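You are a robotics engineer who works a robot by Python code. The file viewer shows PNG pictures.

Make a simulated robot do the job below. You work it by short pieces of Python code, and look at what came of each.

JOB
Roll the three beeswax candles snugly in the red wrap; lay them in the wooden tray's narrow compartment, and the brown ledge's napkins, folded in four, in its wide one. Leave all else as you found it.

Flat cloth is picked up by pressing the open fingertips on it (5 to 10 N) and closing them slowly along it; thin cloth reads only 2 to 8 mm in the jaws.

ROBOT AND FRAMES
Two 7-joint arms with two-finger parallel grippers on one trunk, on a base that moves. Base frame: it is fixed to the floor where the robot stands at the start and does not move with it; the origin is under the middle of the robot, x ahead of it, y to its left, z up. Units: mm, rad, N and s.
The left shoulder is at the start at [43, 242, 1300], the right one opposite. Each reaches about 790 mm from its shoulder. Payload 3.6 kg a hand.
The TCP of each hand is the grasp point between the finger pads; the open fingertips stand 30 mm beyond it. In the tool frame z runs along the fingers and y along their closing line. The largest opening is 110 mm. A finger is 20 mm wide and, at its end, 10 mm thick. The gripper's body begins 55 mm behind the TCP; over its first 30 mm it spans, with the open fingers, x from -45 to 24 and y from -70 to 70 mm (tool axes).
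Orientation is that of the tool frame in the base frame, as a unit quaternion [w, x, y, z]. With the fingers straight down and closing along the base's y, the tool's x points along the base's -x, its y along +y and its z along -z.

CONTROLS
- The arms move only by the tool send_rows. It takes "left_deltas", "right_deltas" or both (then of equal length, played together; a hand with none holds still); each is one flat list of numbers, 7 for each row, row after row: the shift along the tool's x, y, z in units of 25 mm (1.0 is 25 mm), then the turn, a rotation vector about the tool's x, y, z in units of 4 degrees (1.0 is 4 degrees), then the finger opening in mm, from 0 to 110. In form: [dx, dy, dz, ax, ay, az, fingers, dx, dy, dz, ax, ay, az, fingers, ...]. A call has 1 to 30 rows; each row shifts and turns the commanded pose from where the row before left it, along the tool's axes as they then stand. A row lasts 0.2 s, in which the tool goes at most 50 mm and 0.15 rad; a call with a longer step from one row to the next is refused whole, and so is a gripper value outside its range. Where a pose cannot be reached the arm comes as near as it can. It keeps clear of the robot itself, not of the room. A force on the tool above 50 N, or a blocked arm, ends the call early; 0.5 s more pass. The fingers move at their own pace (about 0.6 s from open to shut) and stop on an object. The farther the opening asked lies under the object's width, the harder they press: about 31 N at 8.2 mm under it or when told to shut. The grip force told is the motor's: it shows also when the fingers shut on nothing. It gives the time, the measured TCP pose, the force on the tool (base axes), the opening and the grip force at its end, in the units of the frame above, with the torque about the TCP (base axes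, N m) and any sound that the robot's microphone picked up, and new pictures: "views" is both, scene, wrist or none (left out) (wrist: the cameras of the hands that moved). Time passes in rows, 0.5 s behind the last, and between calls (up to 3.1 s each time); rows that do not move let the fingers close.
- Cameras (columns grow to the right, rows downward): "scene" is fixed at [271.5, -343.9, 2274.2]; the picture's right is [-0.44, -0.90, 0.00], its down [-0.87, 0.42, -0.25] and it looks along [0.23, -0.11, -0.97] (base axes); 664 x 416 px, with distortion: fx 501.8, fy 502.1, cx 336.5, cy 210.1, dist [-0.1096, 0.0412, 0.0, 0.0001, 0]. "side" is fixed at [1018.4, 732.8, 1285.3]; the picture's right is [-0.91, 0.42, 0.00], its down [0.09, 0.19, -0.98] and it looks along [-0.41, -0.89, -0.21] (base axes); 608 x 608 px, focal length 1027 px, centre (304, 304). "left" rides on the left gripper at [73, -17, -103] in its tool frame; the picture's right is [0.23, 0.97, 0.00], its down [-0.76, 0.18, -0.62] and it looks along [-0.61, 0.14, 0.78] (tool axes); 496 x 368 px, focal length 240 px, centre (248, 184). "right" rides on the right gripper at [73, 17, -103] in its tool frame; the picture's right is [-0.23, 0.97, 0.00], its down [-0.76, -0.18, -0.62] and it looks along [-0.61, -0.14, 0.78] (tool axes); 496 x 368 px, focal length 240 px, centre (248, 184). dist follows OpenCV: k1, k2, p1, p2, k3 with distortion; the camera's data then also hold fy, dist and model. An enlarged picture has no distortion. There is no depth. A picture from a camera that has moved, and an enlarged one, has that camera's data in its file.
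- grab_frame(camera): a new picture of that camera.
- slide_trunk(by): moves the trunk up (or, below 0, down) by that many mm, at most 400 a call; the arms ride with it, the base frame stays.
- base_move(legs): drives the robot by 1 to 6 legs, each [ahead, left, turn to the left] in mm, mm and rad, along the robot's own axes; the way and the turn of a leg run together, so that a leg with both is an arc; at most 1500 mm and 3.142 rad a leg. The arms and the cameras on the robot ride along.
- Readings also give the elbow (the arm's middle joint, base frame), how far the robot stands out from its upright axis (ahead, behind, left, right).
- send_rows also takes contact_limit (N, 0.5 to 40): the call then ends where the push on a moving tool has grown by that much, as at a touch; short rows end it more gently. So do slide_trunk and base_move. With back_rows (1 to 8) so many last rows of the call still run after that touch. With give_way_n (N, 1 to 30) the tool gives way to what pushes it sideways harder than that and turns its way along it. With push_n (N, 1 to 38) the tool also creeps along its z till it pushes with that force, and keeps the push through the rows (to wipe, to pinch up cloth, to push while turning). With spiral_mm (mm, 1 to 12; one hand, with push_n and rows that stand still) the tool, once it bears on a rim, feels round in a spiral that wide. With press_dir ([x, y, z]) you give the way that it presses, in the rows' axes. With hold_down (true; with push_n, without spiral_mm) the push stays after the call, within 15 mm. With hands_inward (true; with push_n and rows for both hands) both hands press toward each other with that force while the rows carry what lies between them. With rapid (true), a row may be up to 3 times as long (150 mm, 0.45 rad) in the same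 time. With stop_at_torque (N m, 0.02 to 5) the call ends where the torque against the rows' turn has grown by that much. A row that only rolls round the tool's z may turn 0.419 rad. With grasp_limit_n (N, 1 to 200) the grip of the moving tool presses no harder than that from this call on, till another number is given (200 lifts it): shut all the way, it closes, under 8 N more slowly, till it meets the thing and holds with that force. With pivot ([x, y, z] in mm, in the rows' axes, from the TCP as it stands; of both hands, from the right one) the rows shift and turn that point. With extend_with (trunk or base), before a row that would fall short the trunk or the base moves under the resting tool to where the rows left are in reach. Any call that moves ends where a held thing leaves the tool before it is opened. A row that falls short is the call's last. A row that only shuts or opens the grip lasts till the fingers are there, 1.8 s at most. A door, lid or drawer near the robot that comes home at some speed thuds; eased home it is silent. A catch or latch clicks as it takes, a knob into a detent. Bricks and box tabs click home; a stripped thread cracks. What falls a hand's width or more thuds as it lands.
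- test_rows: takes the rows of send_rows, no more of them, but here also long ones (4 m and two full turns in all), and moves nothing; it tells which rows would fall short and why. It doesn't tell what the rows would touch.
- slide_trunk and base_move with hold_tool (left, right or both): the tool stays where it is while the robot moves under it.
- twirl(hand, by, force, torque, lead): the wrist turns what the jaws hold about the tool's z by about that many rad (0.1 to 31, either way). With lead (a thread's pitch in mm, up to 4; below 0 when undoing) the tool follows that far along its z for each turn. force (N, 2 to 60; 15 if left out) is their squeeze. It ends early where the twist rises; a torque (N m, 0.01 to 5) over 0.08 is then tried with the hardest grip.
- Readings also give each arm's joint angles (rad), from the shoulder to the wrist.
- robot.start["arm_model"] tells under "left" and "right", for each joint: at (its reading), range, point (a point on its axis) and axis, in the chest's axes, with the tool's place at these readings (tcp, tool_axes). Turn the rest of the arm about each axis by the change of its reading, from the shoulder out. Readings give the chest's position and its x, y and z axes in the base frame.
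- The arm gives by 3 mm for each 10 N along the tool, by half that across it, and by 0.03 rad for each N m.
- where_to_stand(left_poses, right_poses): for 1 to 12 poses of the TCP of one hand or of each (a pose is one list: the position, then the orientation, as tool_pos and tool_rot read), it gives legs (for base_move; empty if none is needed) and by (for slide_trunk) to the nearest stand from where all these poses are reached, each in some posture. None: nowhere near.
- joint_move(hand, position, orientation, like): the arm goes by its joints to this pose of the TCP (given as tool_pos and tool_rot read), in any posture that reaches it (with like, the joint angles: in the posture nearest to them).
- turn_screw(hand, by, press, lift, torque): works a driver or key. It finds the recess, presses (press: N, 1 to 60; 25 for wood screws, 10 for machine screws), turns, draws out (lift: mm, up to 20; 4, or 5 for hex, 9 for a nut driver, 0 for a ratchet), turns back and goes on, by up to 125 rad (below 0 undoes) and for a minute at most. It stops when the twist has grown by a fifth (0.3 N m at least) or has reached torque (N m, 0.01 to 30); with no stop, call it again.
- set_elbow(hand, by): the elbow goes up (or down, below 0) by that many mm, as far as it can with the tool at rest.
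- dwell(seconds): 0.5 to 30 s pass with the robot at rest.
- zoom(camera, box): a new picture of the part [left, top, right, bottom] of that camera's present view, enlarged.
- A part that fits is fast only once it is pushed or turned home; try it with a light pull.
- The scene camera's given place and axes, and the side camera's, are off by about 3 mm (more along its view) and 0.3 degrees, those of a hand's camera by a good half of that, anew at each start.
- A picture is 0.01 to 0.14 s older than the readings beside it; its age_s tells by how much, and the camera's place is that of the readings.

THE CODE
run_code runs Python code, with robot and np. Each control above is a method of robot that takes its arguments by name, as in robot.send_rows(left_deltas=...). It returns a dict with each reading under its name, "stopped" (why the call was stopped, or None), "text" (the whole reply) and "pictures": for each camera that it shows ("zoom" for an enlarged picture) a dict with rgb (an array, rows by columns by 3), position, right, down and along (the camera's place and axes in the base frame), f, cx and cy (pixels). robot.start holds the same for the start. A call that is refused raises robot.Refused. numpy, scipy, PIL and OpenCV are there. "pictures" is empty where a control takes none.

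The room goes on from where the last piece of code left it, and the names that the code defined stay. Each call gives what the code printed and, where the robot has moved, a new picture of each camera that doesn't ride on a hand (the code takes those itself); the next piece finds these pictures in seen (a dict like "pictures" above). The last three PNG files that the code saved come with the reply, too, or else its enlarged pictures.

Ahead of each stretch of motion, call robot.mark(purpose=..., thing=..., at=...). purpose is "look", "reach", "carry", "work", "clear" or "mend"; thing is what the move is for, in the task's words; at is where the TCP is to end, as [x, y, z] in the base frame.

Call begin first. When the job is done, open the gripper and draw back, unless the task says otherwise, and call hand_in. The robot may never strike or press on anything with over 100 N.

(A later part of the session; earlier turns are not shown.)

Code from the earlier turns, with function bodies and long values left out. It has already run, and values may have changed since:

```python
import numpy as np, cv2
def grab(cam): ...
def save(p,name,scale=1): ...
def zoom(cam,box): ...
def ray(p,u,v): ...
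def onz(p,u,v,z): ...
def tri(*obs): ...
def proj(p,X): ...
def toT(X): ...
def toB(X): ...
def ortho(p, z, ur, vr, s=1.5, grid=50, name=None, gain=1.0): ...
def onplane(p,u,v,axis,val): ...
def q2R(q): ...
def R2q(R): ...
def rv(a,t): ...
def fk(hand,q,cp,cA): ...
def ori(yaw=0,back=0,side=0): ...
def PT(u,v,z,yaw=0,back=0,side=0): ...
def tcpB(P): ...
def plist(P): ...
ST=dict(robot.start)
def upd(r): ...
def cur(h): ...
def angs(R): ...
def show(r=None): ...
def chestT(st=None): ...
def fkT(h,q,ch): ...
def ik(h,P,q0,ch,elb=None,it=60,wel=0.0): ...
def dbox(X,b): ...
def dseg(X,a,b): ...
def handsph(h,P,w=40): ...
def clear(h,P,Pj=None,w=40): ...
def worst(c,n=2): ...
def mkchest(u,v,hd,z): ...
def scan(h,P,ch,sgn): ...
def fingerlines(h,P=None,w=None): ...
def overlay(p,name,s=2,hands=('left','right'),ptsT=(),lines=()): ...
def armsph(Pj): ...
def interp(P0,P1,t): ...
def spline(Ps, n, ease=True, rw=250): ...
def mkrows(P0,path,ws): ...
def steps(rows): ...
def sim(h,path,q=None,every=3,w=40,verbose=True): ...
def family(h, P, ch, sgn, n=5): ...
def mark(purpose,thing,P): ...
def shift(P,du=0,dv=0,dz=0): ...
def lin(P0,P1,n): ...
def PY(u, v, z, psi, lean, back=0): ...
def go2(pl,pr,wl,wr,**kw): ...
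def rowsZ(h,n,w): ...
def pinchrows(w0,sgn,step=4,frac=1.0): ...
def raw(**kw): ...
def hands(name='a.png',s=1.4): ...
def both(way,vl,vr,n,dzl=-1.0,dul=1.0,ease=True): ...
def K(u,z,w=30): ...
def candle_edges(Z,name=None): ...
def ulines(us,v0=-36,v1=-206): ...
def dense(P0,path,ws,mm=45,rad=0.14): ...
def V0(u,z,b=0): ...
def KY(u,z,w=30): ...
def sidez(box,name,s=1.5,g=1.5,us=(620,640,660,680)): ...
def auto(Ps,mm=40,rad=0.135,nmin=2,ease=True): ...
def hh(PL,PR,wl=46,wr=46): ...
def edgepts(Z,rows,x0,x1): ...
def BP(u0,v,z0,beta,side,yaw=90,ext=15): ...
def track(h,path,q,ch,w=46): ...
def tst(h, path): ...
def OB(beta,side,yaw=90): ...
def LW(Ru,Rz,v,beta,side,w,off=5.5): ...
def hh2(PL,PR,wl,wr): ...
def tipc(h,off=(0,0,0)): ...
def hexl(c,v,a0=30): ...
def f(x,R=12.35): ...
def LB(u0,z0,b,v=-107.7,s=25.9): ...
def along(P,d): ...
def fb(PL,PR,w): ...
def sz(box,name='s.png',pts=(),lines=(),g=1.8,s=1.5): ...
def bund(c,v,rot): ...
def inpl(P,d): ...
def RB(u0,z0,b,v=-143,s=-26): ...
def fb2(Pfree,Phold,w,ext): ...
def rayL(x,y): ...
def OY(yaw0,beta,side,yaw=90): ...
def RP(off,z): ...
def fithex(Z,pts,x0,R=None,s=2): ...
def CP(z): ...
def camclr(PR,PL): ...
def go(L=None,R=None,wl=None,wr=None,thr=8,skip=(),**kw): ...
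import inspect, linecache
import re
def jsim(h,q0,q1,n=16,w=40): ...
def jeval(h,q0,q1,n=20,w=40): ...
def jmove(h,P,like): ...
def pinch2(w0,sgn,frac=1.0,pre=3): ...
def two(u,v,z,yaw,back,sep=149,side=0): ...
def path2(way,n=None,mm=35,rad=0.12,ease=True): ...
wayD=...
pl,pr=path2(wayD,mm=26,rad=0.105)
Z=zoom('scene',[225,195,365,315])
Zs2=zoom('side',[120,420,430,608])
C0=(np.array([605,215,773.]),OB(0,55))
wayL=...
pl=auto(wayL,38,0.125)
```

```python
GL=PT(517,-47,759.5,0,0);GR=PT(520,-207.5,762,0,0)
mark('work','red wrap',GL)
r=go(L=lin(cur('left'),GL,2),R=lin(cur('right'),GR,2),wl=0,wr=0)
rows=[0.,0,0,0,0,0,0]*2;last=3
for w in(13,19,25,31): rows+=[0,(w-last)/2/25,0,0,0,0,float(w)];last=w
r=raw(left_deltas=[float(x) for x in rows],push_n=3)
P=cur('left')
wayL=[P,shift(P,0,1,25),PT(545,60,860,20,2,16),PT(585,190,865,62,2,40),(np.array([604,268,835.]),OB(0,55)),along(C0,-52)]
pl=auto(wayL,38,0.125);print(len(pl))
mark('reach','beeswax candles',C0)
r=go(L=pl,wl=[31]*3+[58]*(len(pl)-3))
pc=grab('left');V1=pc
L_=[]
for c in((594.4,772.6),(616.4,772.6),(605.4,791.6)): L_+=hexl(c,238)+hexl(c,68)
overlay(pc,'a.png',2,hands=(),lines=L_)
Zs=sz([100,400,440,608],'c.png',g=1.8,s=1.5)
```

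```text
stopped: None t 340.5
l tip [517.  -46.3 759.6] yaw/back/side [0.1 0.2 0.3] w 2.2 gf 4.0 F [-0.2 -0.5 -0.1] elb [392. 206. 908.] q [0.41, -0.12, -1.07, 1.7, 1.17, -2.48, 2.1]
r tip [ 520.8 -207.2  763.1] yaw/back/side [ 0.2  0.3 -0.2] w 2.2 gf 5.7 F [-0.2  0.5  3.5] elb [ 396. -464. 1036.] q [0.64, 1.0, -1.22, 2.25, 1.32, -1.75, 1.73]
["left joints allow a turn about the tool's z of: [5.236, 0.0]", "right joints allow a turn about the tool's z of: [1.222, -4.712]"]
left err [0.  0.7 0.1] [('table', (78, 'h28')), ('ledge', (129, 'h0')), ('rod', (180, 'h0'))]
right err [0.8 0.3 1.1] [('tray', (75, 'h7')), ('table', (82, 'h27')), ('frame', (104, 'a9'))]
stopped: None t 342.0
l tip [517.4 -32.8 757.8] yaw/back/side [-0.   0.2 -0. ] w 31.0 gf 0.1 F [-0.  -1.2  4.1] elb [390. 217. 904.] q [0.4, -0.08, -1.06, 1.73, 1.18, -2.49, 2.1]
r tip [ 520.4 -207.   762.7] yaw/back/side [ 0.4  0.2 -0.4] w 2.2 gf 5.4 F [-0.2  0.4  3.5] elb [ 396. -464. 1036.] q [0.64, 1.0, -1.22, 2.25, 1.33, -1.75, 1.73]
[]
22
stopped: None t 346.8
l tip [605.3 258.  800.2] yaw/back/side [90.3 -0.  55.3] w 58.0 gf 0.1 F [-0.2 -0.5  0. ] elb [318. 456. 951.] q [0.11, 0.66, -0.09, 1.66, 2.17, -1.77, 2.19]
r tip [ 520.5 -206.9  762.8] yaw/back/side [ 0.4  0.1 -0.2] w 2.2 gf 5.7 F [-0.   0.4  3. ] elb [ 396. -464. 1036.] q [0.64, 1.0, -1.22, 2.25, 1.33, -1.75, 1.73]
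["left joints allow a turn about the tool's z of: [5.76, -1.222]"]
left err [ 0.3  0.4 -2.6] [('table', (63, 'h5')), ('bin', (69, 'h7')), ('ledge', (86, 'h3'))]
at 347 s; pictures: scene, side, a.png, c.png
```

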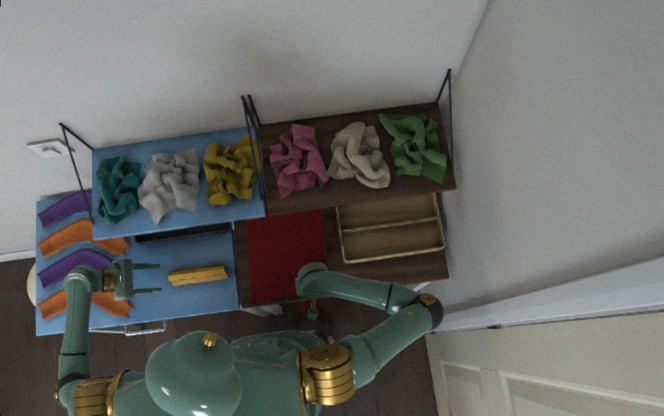

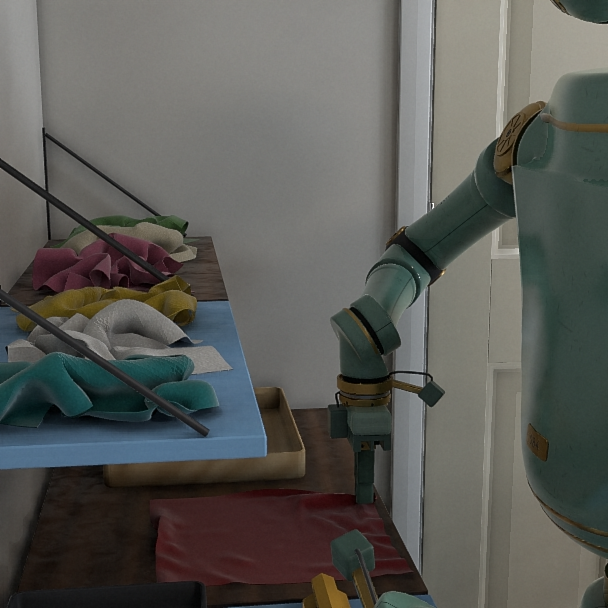

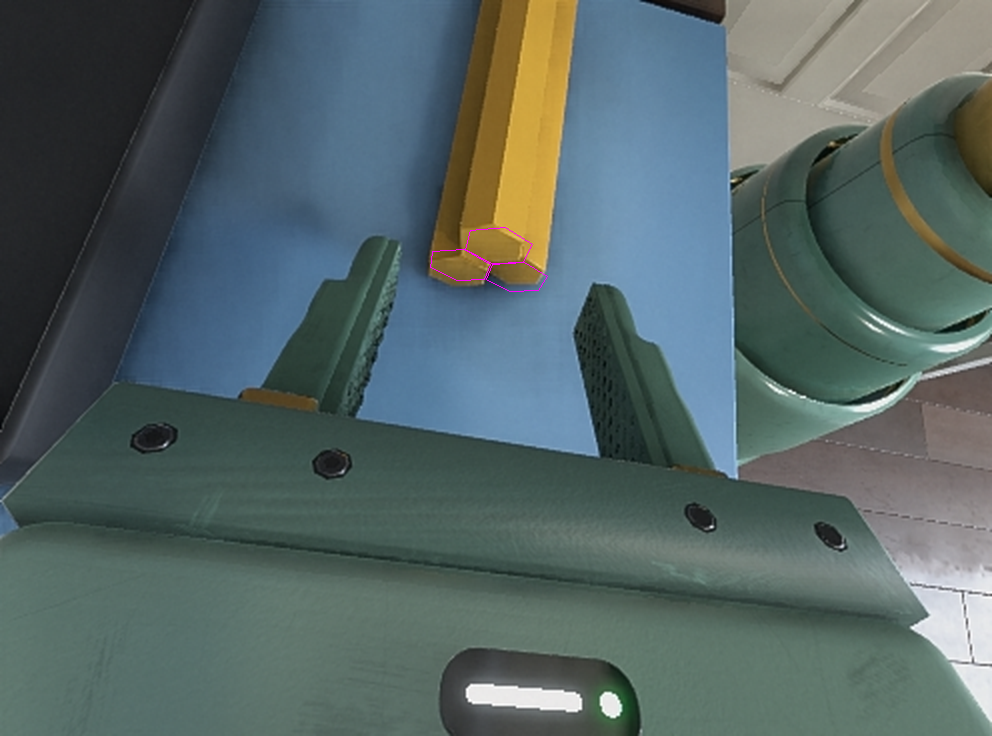

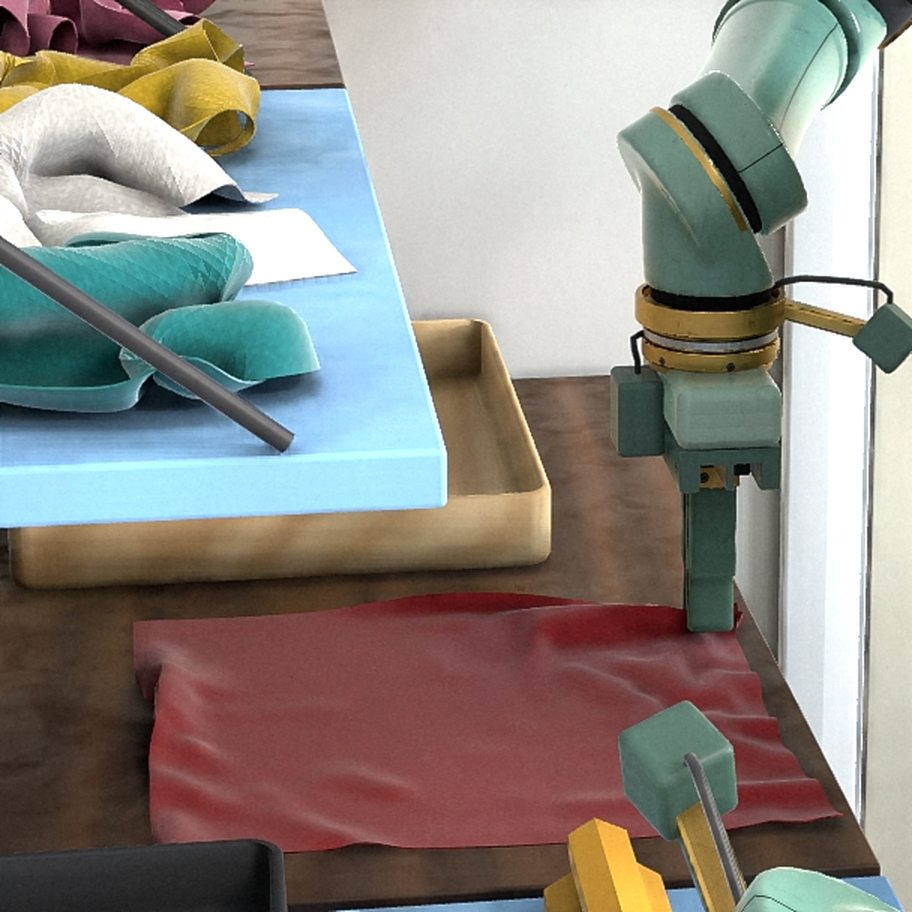

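```python
Z1=zoom('left',[195,85,295,160])
L_=[]
for c in((594.4,772.6),(616.4,772.6),(605.4,791.6)): L_+=hexl(c,238)
for c,k in(((594.4,772.6),0),((616.4,772.6),0),((605.4,791.6),0)):
    for a in(30,90,150): 
        p=np.array([c[0]+12.35*np.cos(np.radians(a)),238,c[1]+12.35*np.sin(np.radians(a))]);L_.append((p,p-[0,170,0]))
overlay(Z1,'a.png',2,hands=(),lines=L_);save(Z1['rgb'],'b.png',2);print(Z1['rgb'].shape)
```

```text
(368, 496, 3)
at 347 s; pictures: a.png, b.png
```

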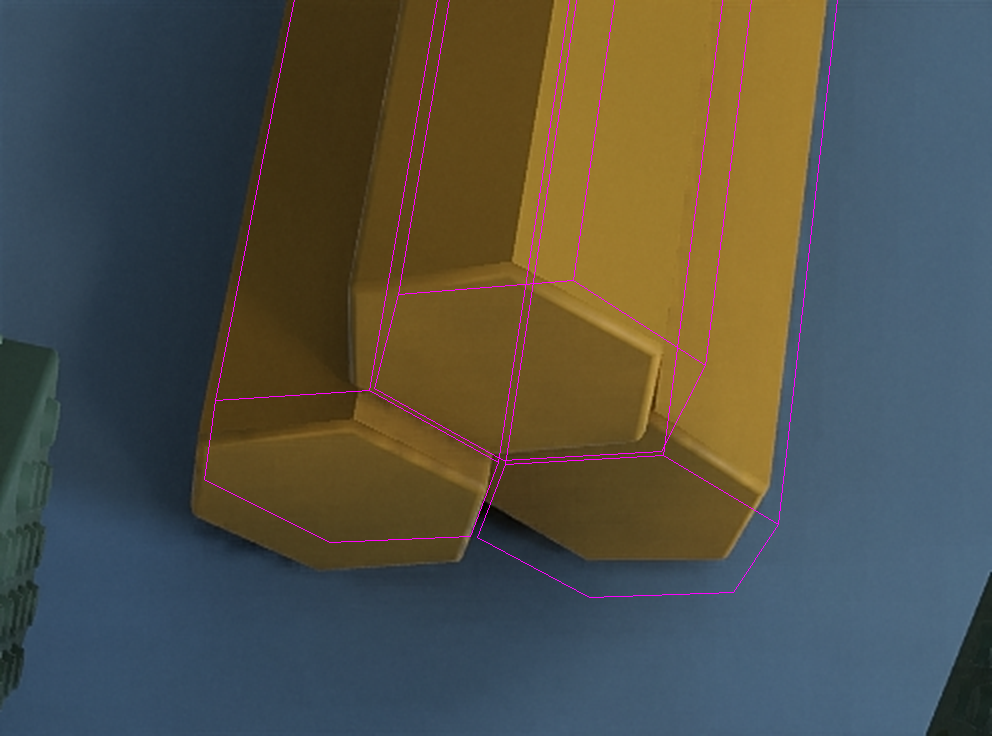

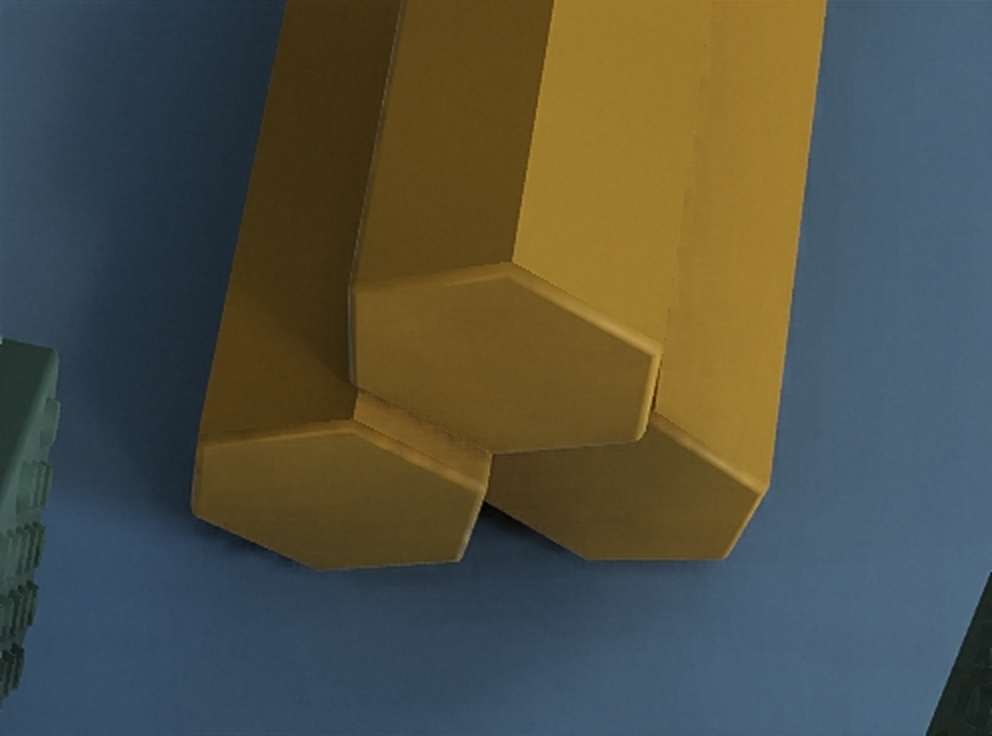

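```python
top={90:(513,263),30:(352,284),-30:(352,384),-90:(491,454),-150:(641,440),150:(662,352)}
far={90:(353,420),30:(198,442),-30:(193,513),-90:(318,570),-150:(461,561),150:(487,490)}
near={90:(655,411),150:(769,487),-150:(726,558),-90:(588,560),-30:(484,500)}
for nm,p,x0 in(('top',top,[605,238,791,0]),('far',far,[616,238,772,0]),('near',near,[594,238,772,0])):
    for R_ in(12.35,12.7):print(nm,R_,fithex(Z1,p,x0,R=R_))
# direction of the stack from the top ridge
im=V1['rgb'];Z2=zoom('left',[200,0,320,90]);save(Z2['rgb'],'a.png',2)
Zs=sz([285,555,375,608],'c.png',g=1.8,s=1.5)
```

```text
top 12.35 (array([607.8, 237.5, 791.1,  -5.9]), array([ 4.,  2.,  0.,  7., -3.,  3., -3., -0., -1., -4.,  3., -8.]))
top 12.7 (array([607.4, 234.9, 787. ,  -5.9]), array([ 4.,  2.,  0.,  7., -3.,  3., -3., -0., -1., -4.,  3., -8.]))
far 12.35 (array([617. , 240.8, 772.7,  -1.5]), array([-2.,  2.,  1., -8.,  1., -2.,  3.,  2., -0.,  4., -3.,  2.]))
far 12.7 (array([616.8, 238.4, 768. ,  -1.5]), array([-2.,  2.,  1., -8.,  1., -2.,  3.,  2., -0.,  4., -3.,  2.]))
near 12.35 (array([594.2, 231.9, 767.5,  -0.6]), array([ 2.,  6., -0., -2.,  2., -5.,  1., -0., -4.,  1.]))
near 12.7 (array([593.4, 229.2, 762.8,  -0.6]), array([ 2.,  6., -0., -2.,  2., -5.,  1., -0., -4.,  1.]))
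at 347 s; pictures: a.png, c.png
```

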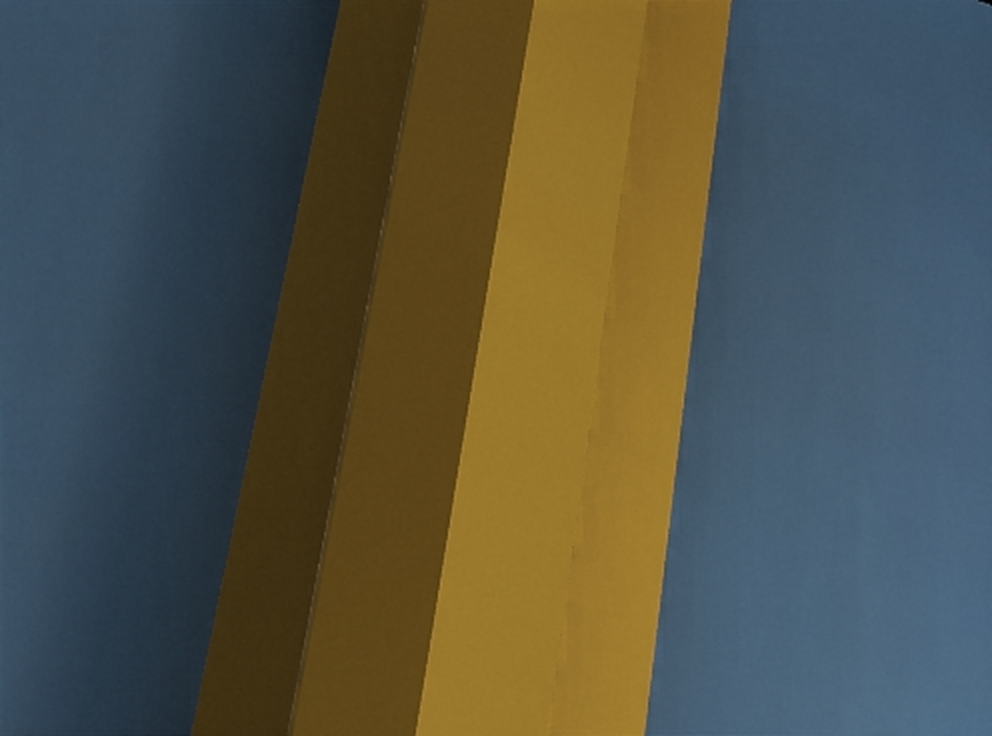

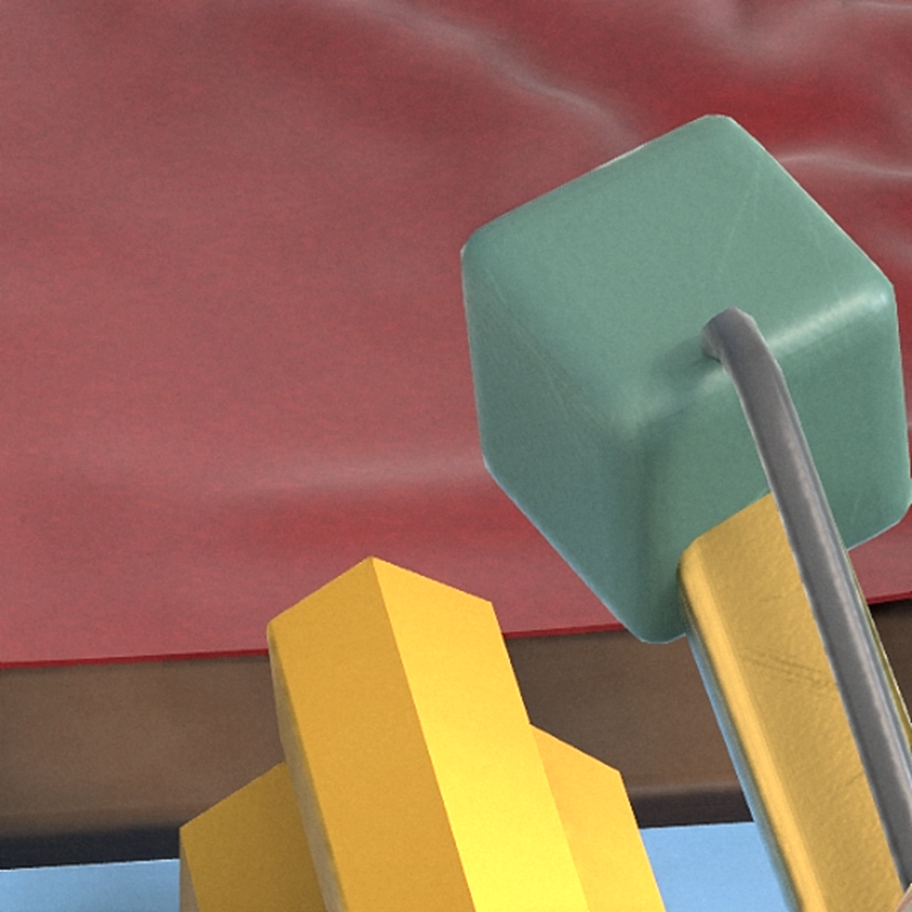

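```python
def oz(Z,px,z,s=2): return toT(onz(Z,np.array(px)/s,z))
try:
    for nm,a,b,z in(('ridge',(415,736),(533,0),803.5),('farside',(192,736),(338,0),778.5),('nearside',(645,736),(731,0),778.5)):
        A=oz(Z2,a,z);B=oz(Z2,b,z);print(nm,A,B,np.degrees(np.arctan2(B[0]-A[0],A[1]-B[1])))
except Exception as e: print(e)
```

```text
onz() missing 1 required positional argument: 'z'
at 347 s; pictures: none, as the robot has not moved
```

```python
def oz(Z,px,z,s=2): return toT(onz(Z,px[0]/s,px[1]/s,z))
for nm,a,b,z in(('ridge',(415,736),(533,0),803.5),('farside',(192,736),(338,0),778.5),('nearside',(645,736),(731,0),778.5)):
    A=oz(Z2,a,z);B=oz(Z2,b,z);print(nm,A,B,np.degrees(np.arctan2(B[0]-A[0],A[1]-B[1])))
```

```text
ridge [609.4 220.6 803.5] [609.2 137.7 803.5] -0.19033347405339068
farside [627.6 206.6 778.5] [627.5 110.5 778.5] -0.050732083140487695
nearside [584.5 194.1 778.5] [584.2  92.7 778.5] -0.13739854017251277
at 347 s; pictures: none, as the robot has not moved
```

```python
C0=(np.array([606,215,772.8]),OB(0,55))
pl=spline([cur('left'),along(C0,-22),C0],6)
r=go(L=pl,wl=[58,58,58,56,54,51])
Z1=zoom('left',[160,80,330,205]);save(Z1['rgb'],'a.png',2)
```

```text
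stopped: None t 348.6
l tip [605.5 214.8 773.1] yaw/back/side [89.9  0.2 54.9] w 51.0 gf 0.0 F [ 0.  -0.4  0. ] elb [319. 429. 932.] q [0.12, 0.56, -0.15, 1.65, 2.02, -1.69, 2.16]
r tip [ 520.4 -206.8  762.8] yaw/back/side [ 0.4  0.1 -0.2] w 2.2 gf 4.7 F [-0.1  0.5  2.9] elb [ 396. -464. 1036.] q [0.64, 1.0, -1.22, 2.25, 1.33, -1.75, 1.73]
["left joints allow a turn about the tool's z of: [5.585, -1.047]"]
left err [-0.5 -0.2  0.3] [('table', (36, 'h5')), ('bin', (59, 'h7')), ('ledge', (109, 'h3'))]
at 349 s; pictures: scene, side, a.png
```

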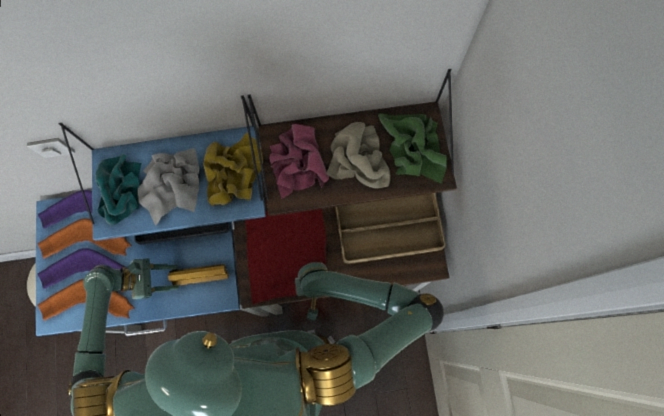

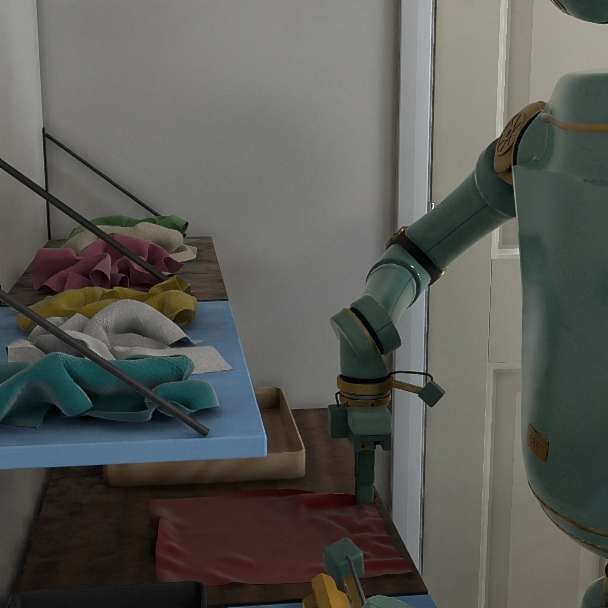

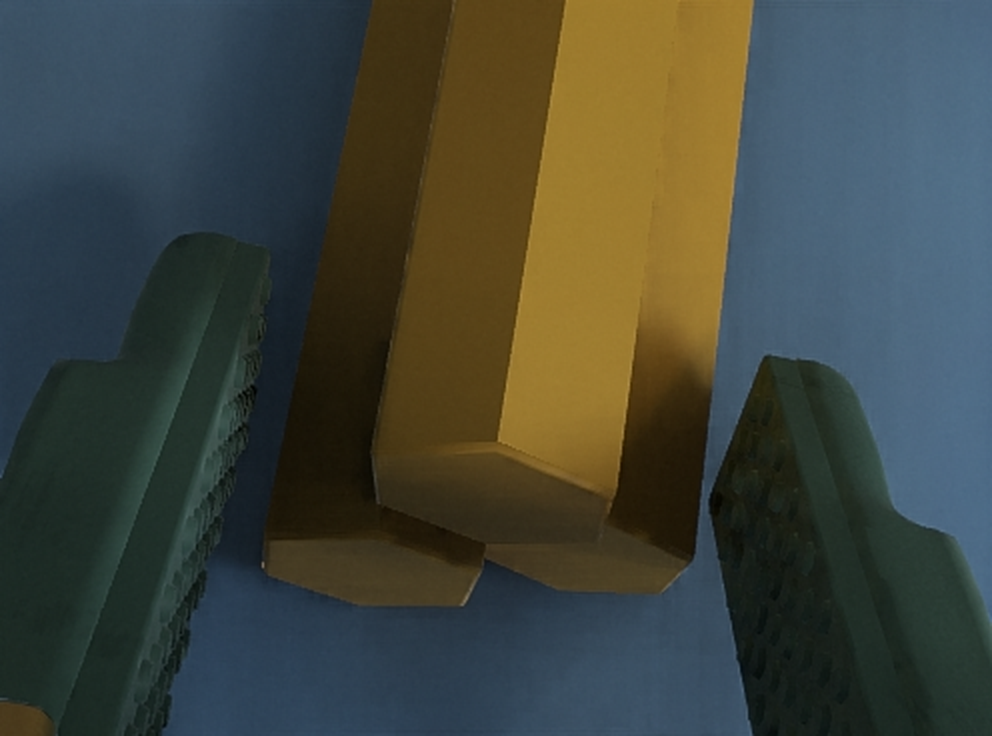

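```python
P=cur('left')
mark('work','beeswax candles',C0)
r=go(L=[C0]*3,wl=0,grasp_limit_n=25)
Z1=zoom('left',[160,80,330,205]);save(Z1['rgb'],'a.png',2)
```

```text
stopped: None t 349.4
l tip [606.  214.8 773.5] yaw/back/side [90.  -0.4 54.9] w 43.8 gf 23.7 F [-0.6 -0.6  1.3] elb [322. 430. 933.] q [0.13, 0.56, -0.16, 1.65, 2.03, -1.7, 2.17]
r tip [ 520.3 -206.9  762.8] yaw/back/side [ 0.4  0.1 -0.2] w 2.2 gf 5.6 F [-0.2  0.6  2.8] elb [ 396. -464. 1036.] q [0.64, 1.0, -1.22, 2.25, 1.33, -1.75, 1.73]
["left joints allow a turn about the tool's z of: [5.585, -1.571]"]
left err [-0.  -0.2  0.7] [('table', (37, 'h5')), ('bin', (57, 'h7')), ('ledge', (107, 'h3'))]
at 350 s; pictures: scene, side, a.png
```

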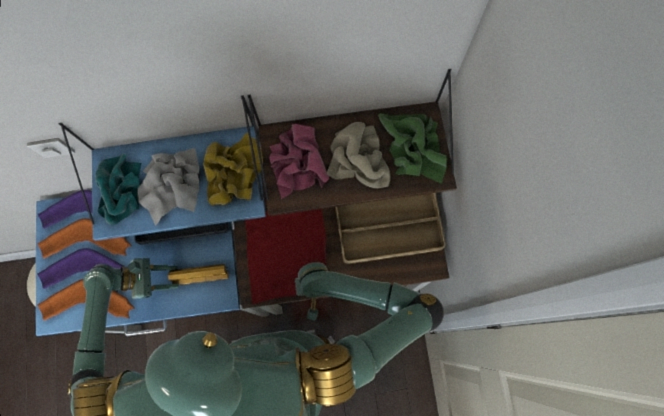

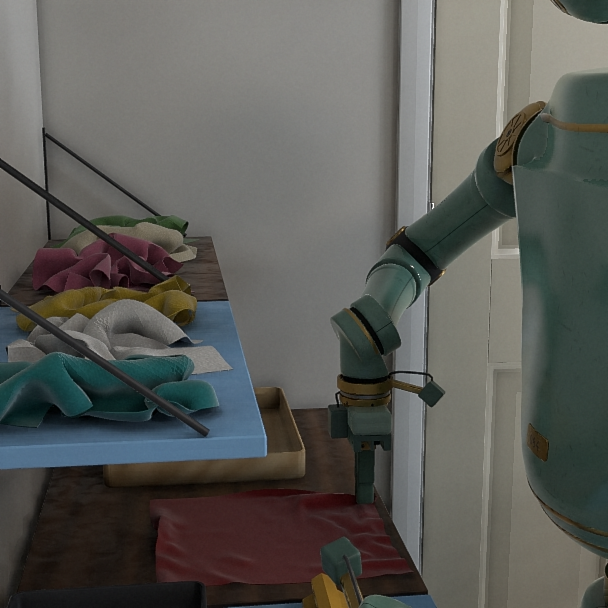

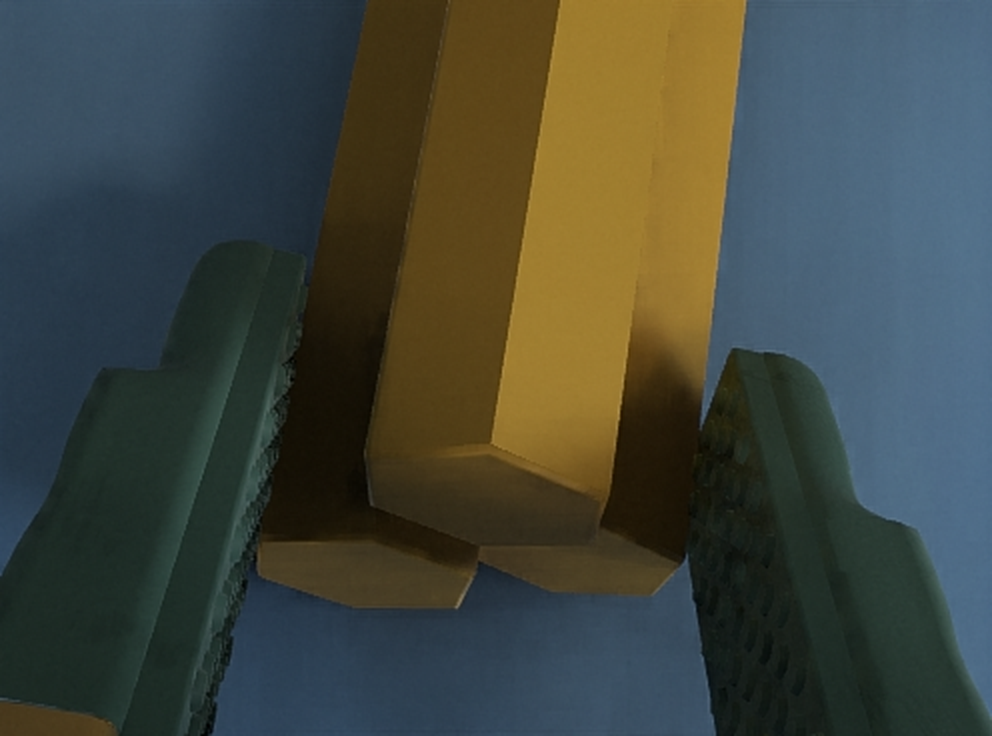

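```python
Rc=OB(0,55)
way=[cur('left'),(np.array([606,214,786.]),Rc),(np.array([608,190,798.]),Rc),(np.array([622,-30,799.]),Rc),(np.array([625,-63,793.]),Rc)]
pl=spline(way,24);print(steps(mkrows(cur('left'),pl,0)),min(hh2(P,cur('right'),44,3)[0] for P in pl))
mark('carry','beeswax candles',(np.array([625,-63,774.]),Rc))
r=go(L=pl,wl=0)
pc=grab('left');save(pc['rgb'],'a.png',2)
Z=zoom('scene',[225,195,365,315]);ortho(Z,756,(440,820),(-330,100),2,50,'b.png',1.3)
Zs=sz([100,400,440,608],'c.png',g=1.8,s=1.5)
```

```text
(np.float64(16.0), np.float64(0.004)) 101
stopped: None t 355.1
l tip [625.1 -62.8 791.7] yaw/back/side [89.8 -0.3 54.5] w 43.8 gf 23.0 F [ 0.1 -0.2 -1.7] elb [378. 262. 897.] q [0.32, 0.03, -0.53, 1.61, 1.38, -1.49, 2.48]
r tip [ 520.5 -206.9  762.8] yaw/back/side [ 0.4  0.1 -0.2] w 2.2 gf 5.2 F [0.  0.6 3. ] elb [ 396. -464. 1036.] q [0.64, 1.0, -1.22, 2.25, 1.33, -1.75, 1.73]
["left joints allow a turn about the tool's z of: [5.411, -0.524]"]
left err [ 0.1  0.2 -1.3] [('bin', (52, 'h7')), ('table', (56, 'h5')), ('ledge', (76, 'h0'))]
at 357 s; pictures: scene, side, a.png, b.png, c.png
```

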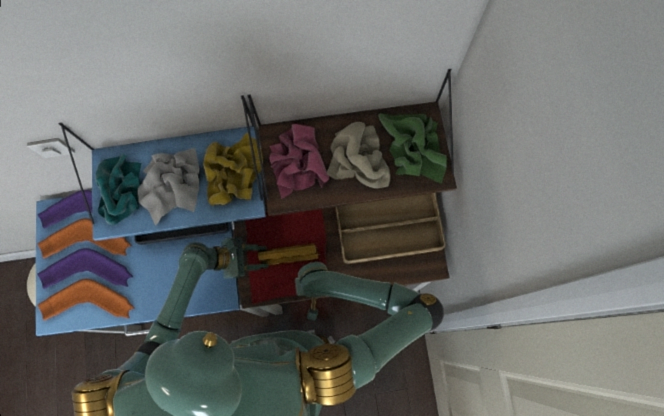

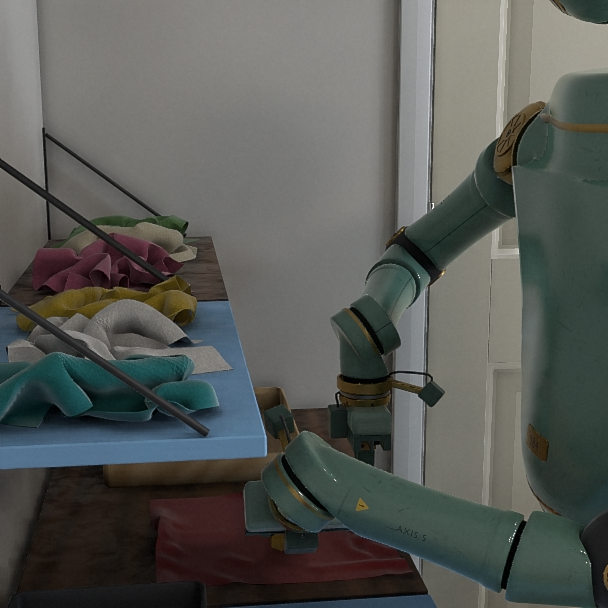

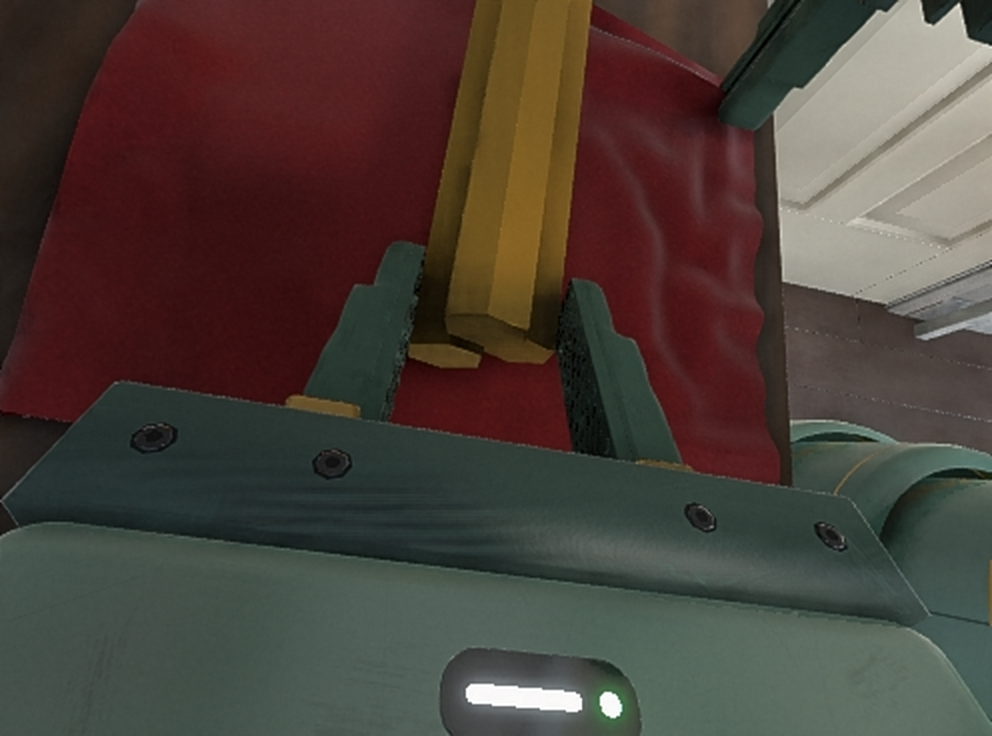

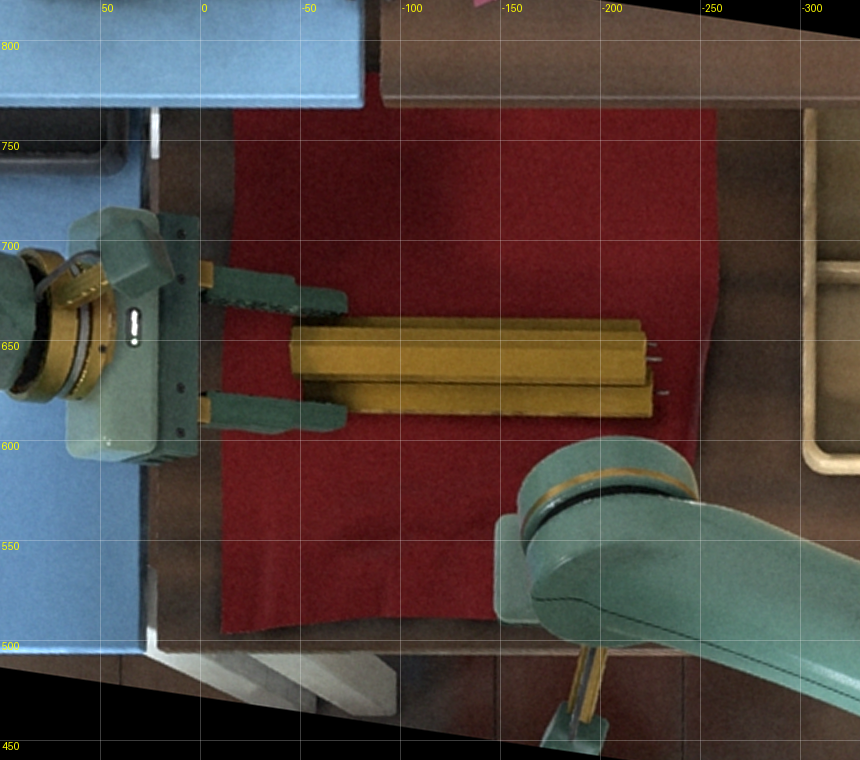

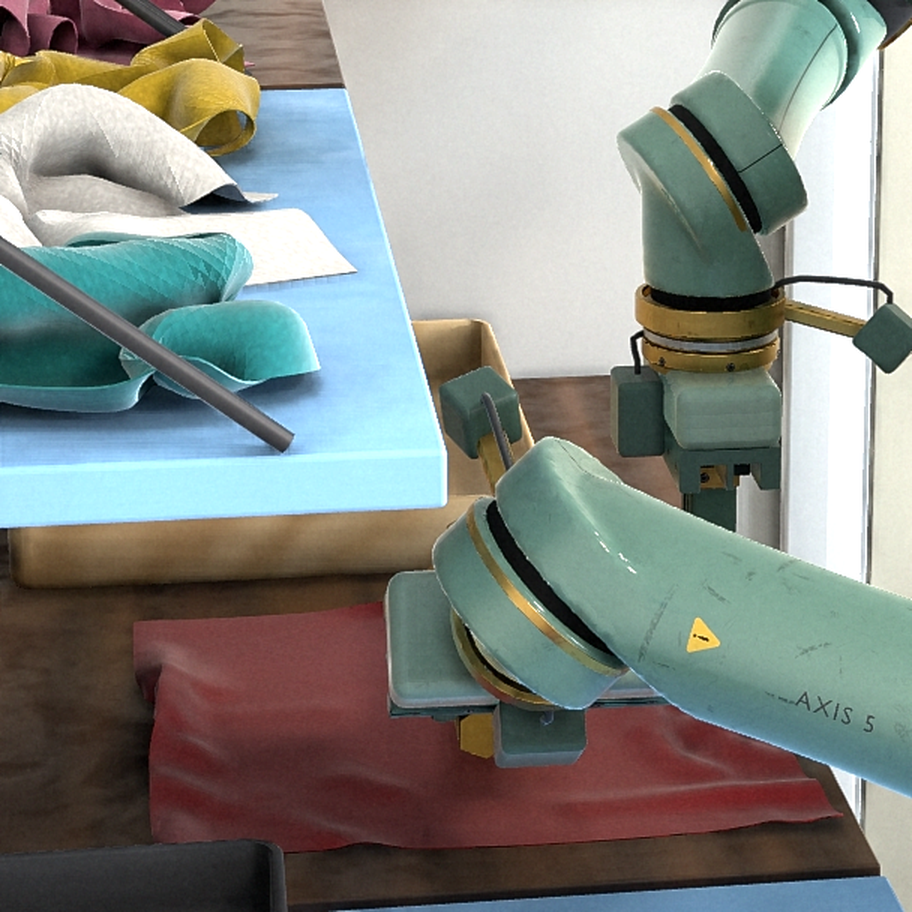

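```python
Rc=OB(0,55.3)
pl=[(np.array([627,-61,787.]),Rc),(np.array([628,-60,781.]),Rc),(np.array([628,-60,778.]),Rc)]
r=go(L=pl,wl=0)
P=cur('left');pl=[shift(P,0,0,-d) for d in np.arange(1,8.1,1)]
r=go(L=pl,wl=0,contact_limit=1.8)
r=robot.dwell(seconds=0.5);show(r);print(toT(ST['left_torque']))
Z1=zoom('left',[150,0,350,200]);save(Z1['rgb'],'a.png',2)
```

```text
stopped: None t 359.6
l tip [628.4 -60.4 778.2] yaw/back/side [89.9  0.3 55.7] w 43.8 gf 23.6 F [-0.1 -0.4 -2. ] elb [374. 262. 896.] q [0.31, 0.03, -0.52, 1.56, 1.39, -1.45, 2.4]
r tip [ 520.5 -207.   762.8] yaw/back/side [ 0.4  0.1 -0.2] w 2.2 gf 5.4 F [-0.1  0.8  3.2] elb [ 396. -464. 1036.] q [0.64, 1.0, -1.22, 2.25, 1.33, -1.75, 1.73]
["left joints allow a turn about the tool's z of: [5.411, -0.524]"]
left err [ 0.4 -0.4  0.2] [('table', (40, 'h5')), ('bin', (42, 'h7')), ('ledge', (91, 'h0'))]
stopped: stopped in row 8 (left hand): the force on the tool changed by as much as was asked; the commanded pose now lies on the row's line, as far along as the tool got t 361.9
l tip [628.5 -61.  772.9] yaw/back/side [89.9  0.3 55.7] w 43.8 gf 23.2 F [ 0.2 -0.9  1.8] elb [374. 260. 896.] q [0.31, 0.03, -0.52, 1.54, 1.39, -1.44, 2.38]
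r tip [ 520.5 -206.9  763.1] yaw/back/side [ 0.4  0.2 -0.3] w 2.2 gf 5.6 F [0.  0.6 2.5] elb [ 396. -464. 1036.] q [0.64, 1.0, -1.22, 2.25, 1.33, -1.75, 1.73]
["left joints allow a turn about the tool's z of: [5.411, -0.524]", "stopped in row 8 (left hand): the force on the tool changed by as much as was asked; the commanded pose now lies on the row's line, as far along as the tool got"]
left err [ 0.1 -0.6  2.7] [('table', (35, 'h5')), ('bin', (40, 'h7')), ('ledge', (95, 'h0'))]
stopped: None t 362.5
l tip [628.5 -61.  772.9] yaw/back/side [89.9  0.3 55.7] w 43.8 gf 23.3 F [ 0.2 -1.1  2.2] elb [373. 261. 896.] q [0.31, 0.03, -0.52, 1.54, 1.39, -1.44, 2.38]
r tip [ 520.6 -207.   763.1] yaw/back/side [ 0.4  0.2 -0.3] w 2.2 gf 5.3 F [0.  0.6 2.4] elb [ 396. -464. 1036.] q [0.64, 1.0, -1.22, 2.25, 1.33, -1.75, 1.73]
[ 0.2 -0.   0. ]
at 363 s; pictures: scene, side, a.png
```

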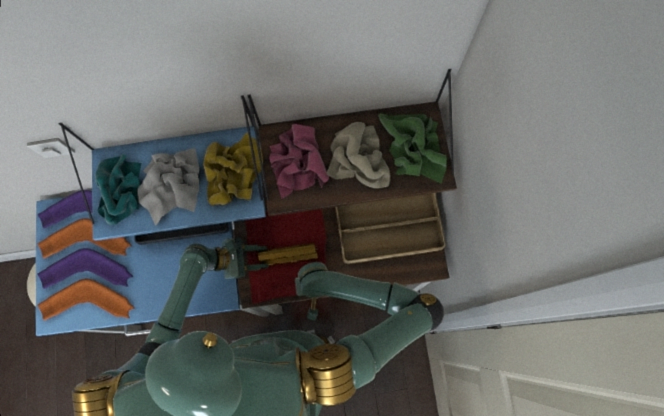

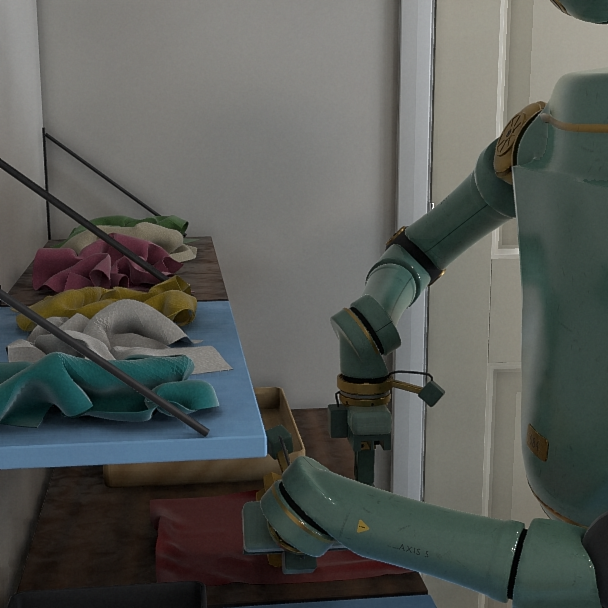

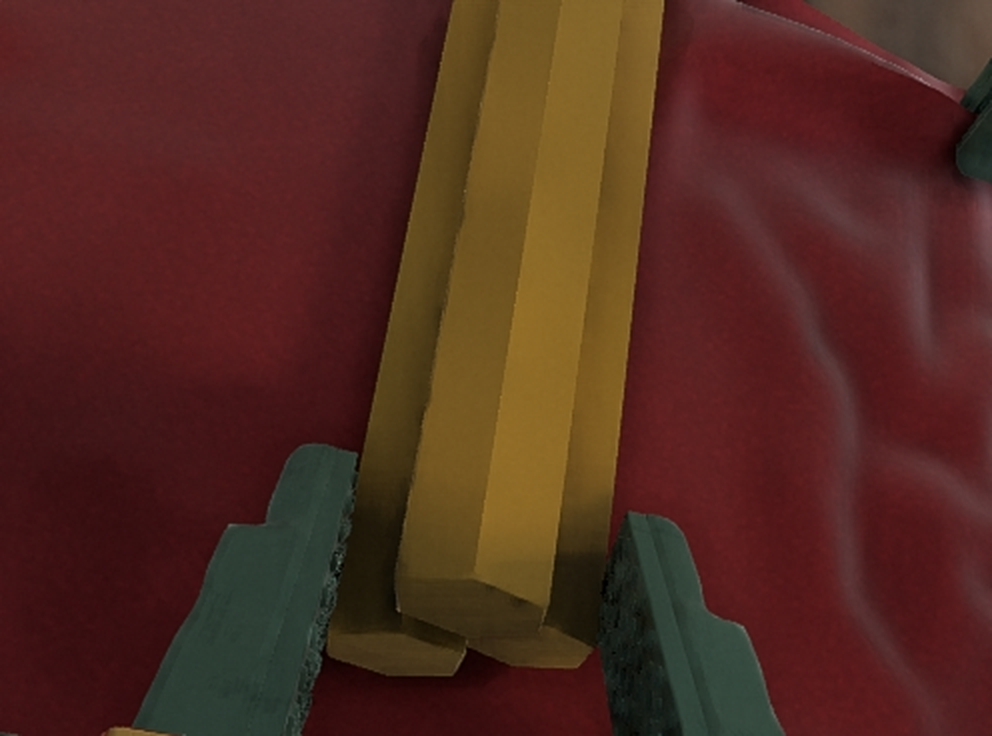

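```python
P=cur('left');G=(P[0]+[0,0.3,0.9],rv([1,0,0],np.radians(1.2))@P[1]);print(angs(G[1]))
r=go(L=lin(P,G,2)+[G,G],wl=0);print(toT(ST['left_torque']).round(3).tolist())
```

```text
[89.9  0.3 54.5]
stopped: None t 365.6
l tip [628.1 -60.4 773.6] yaw/back/side [90.3  0.  54.8] w 43.8 gf 22.6 F [-0.2 -0.2 -0.1] elb [376. 261. 897.] q [0.32, 0.03, -0.52, 1.54, 1.38, -1.45, 2.41]
r tip [ 520.7 -206.9  763.2] yaw/back/side [ 0.4  0.2 -0.3] w 2.2 gf 4.9 F [-0.2  0.7  2.3] elb [ 396. -464. 1036.] q [0.64, 1.0, -1.22, 2.25, 1.33, -1.75, 1.73]
["left joints allow a turn about the tool's z of: [5.411, -0.524]"]
left err [-0.4  0.3 -0.2] [('table', (37, 'h5')), ('bin', (41, 'h7')), ('ledge', (92, 'h0'))]
[-0.092, -0.008, 0.0]
at 366 s; pictures: scene, side
```

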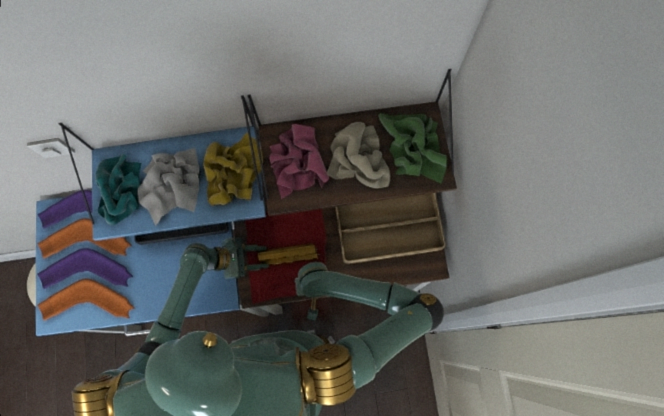

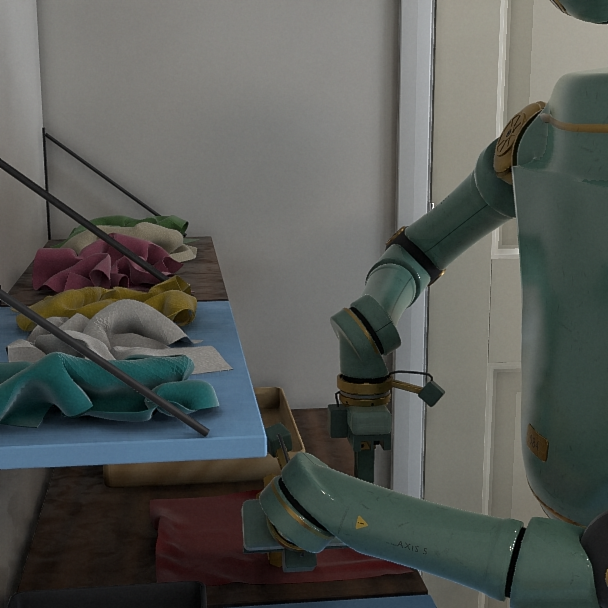

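```python
mark('clear','beeswax candles',cur('left'))
r=raw(left_deltas=[0.,0,0,0,0,0,43.]*2+[0.,0,0,0,0,0,47.]*2)
Z1=zoom('left',[150,0,350,200]);save(Z1['rgb'],'a.png',2)
```

```text
stopped: None t 367.3
l tip [627.9 -60.5 774.5] yaw/back/side [89.9  0.3 54.8] w 46.5 gf 0.0 F [-0.  -0.5 -0.1] elb [374. 261. 896.] q [0.31, 0.03, -0.52, 1.55, 1.38, -1.45, 2.4]
r tip [ 520.6 -207.   763.1] yaw/back/side [ 0.4  0.2 -0.3] w 2.2 gf 5.1 F [0.  0.5 2.3] elb [ 396. -464. 1036.] q [0.64, 1.0, -1.22, 2.25, 1.33, -1.75, 1.73]
[]
at 367 s; pictures: scene, side, a.png
```

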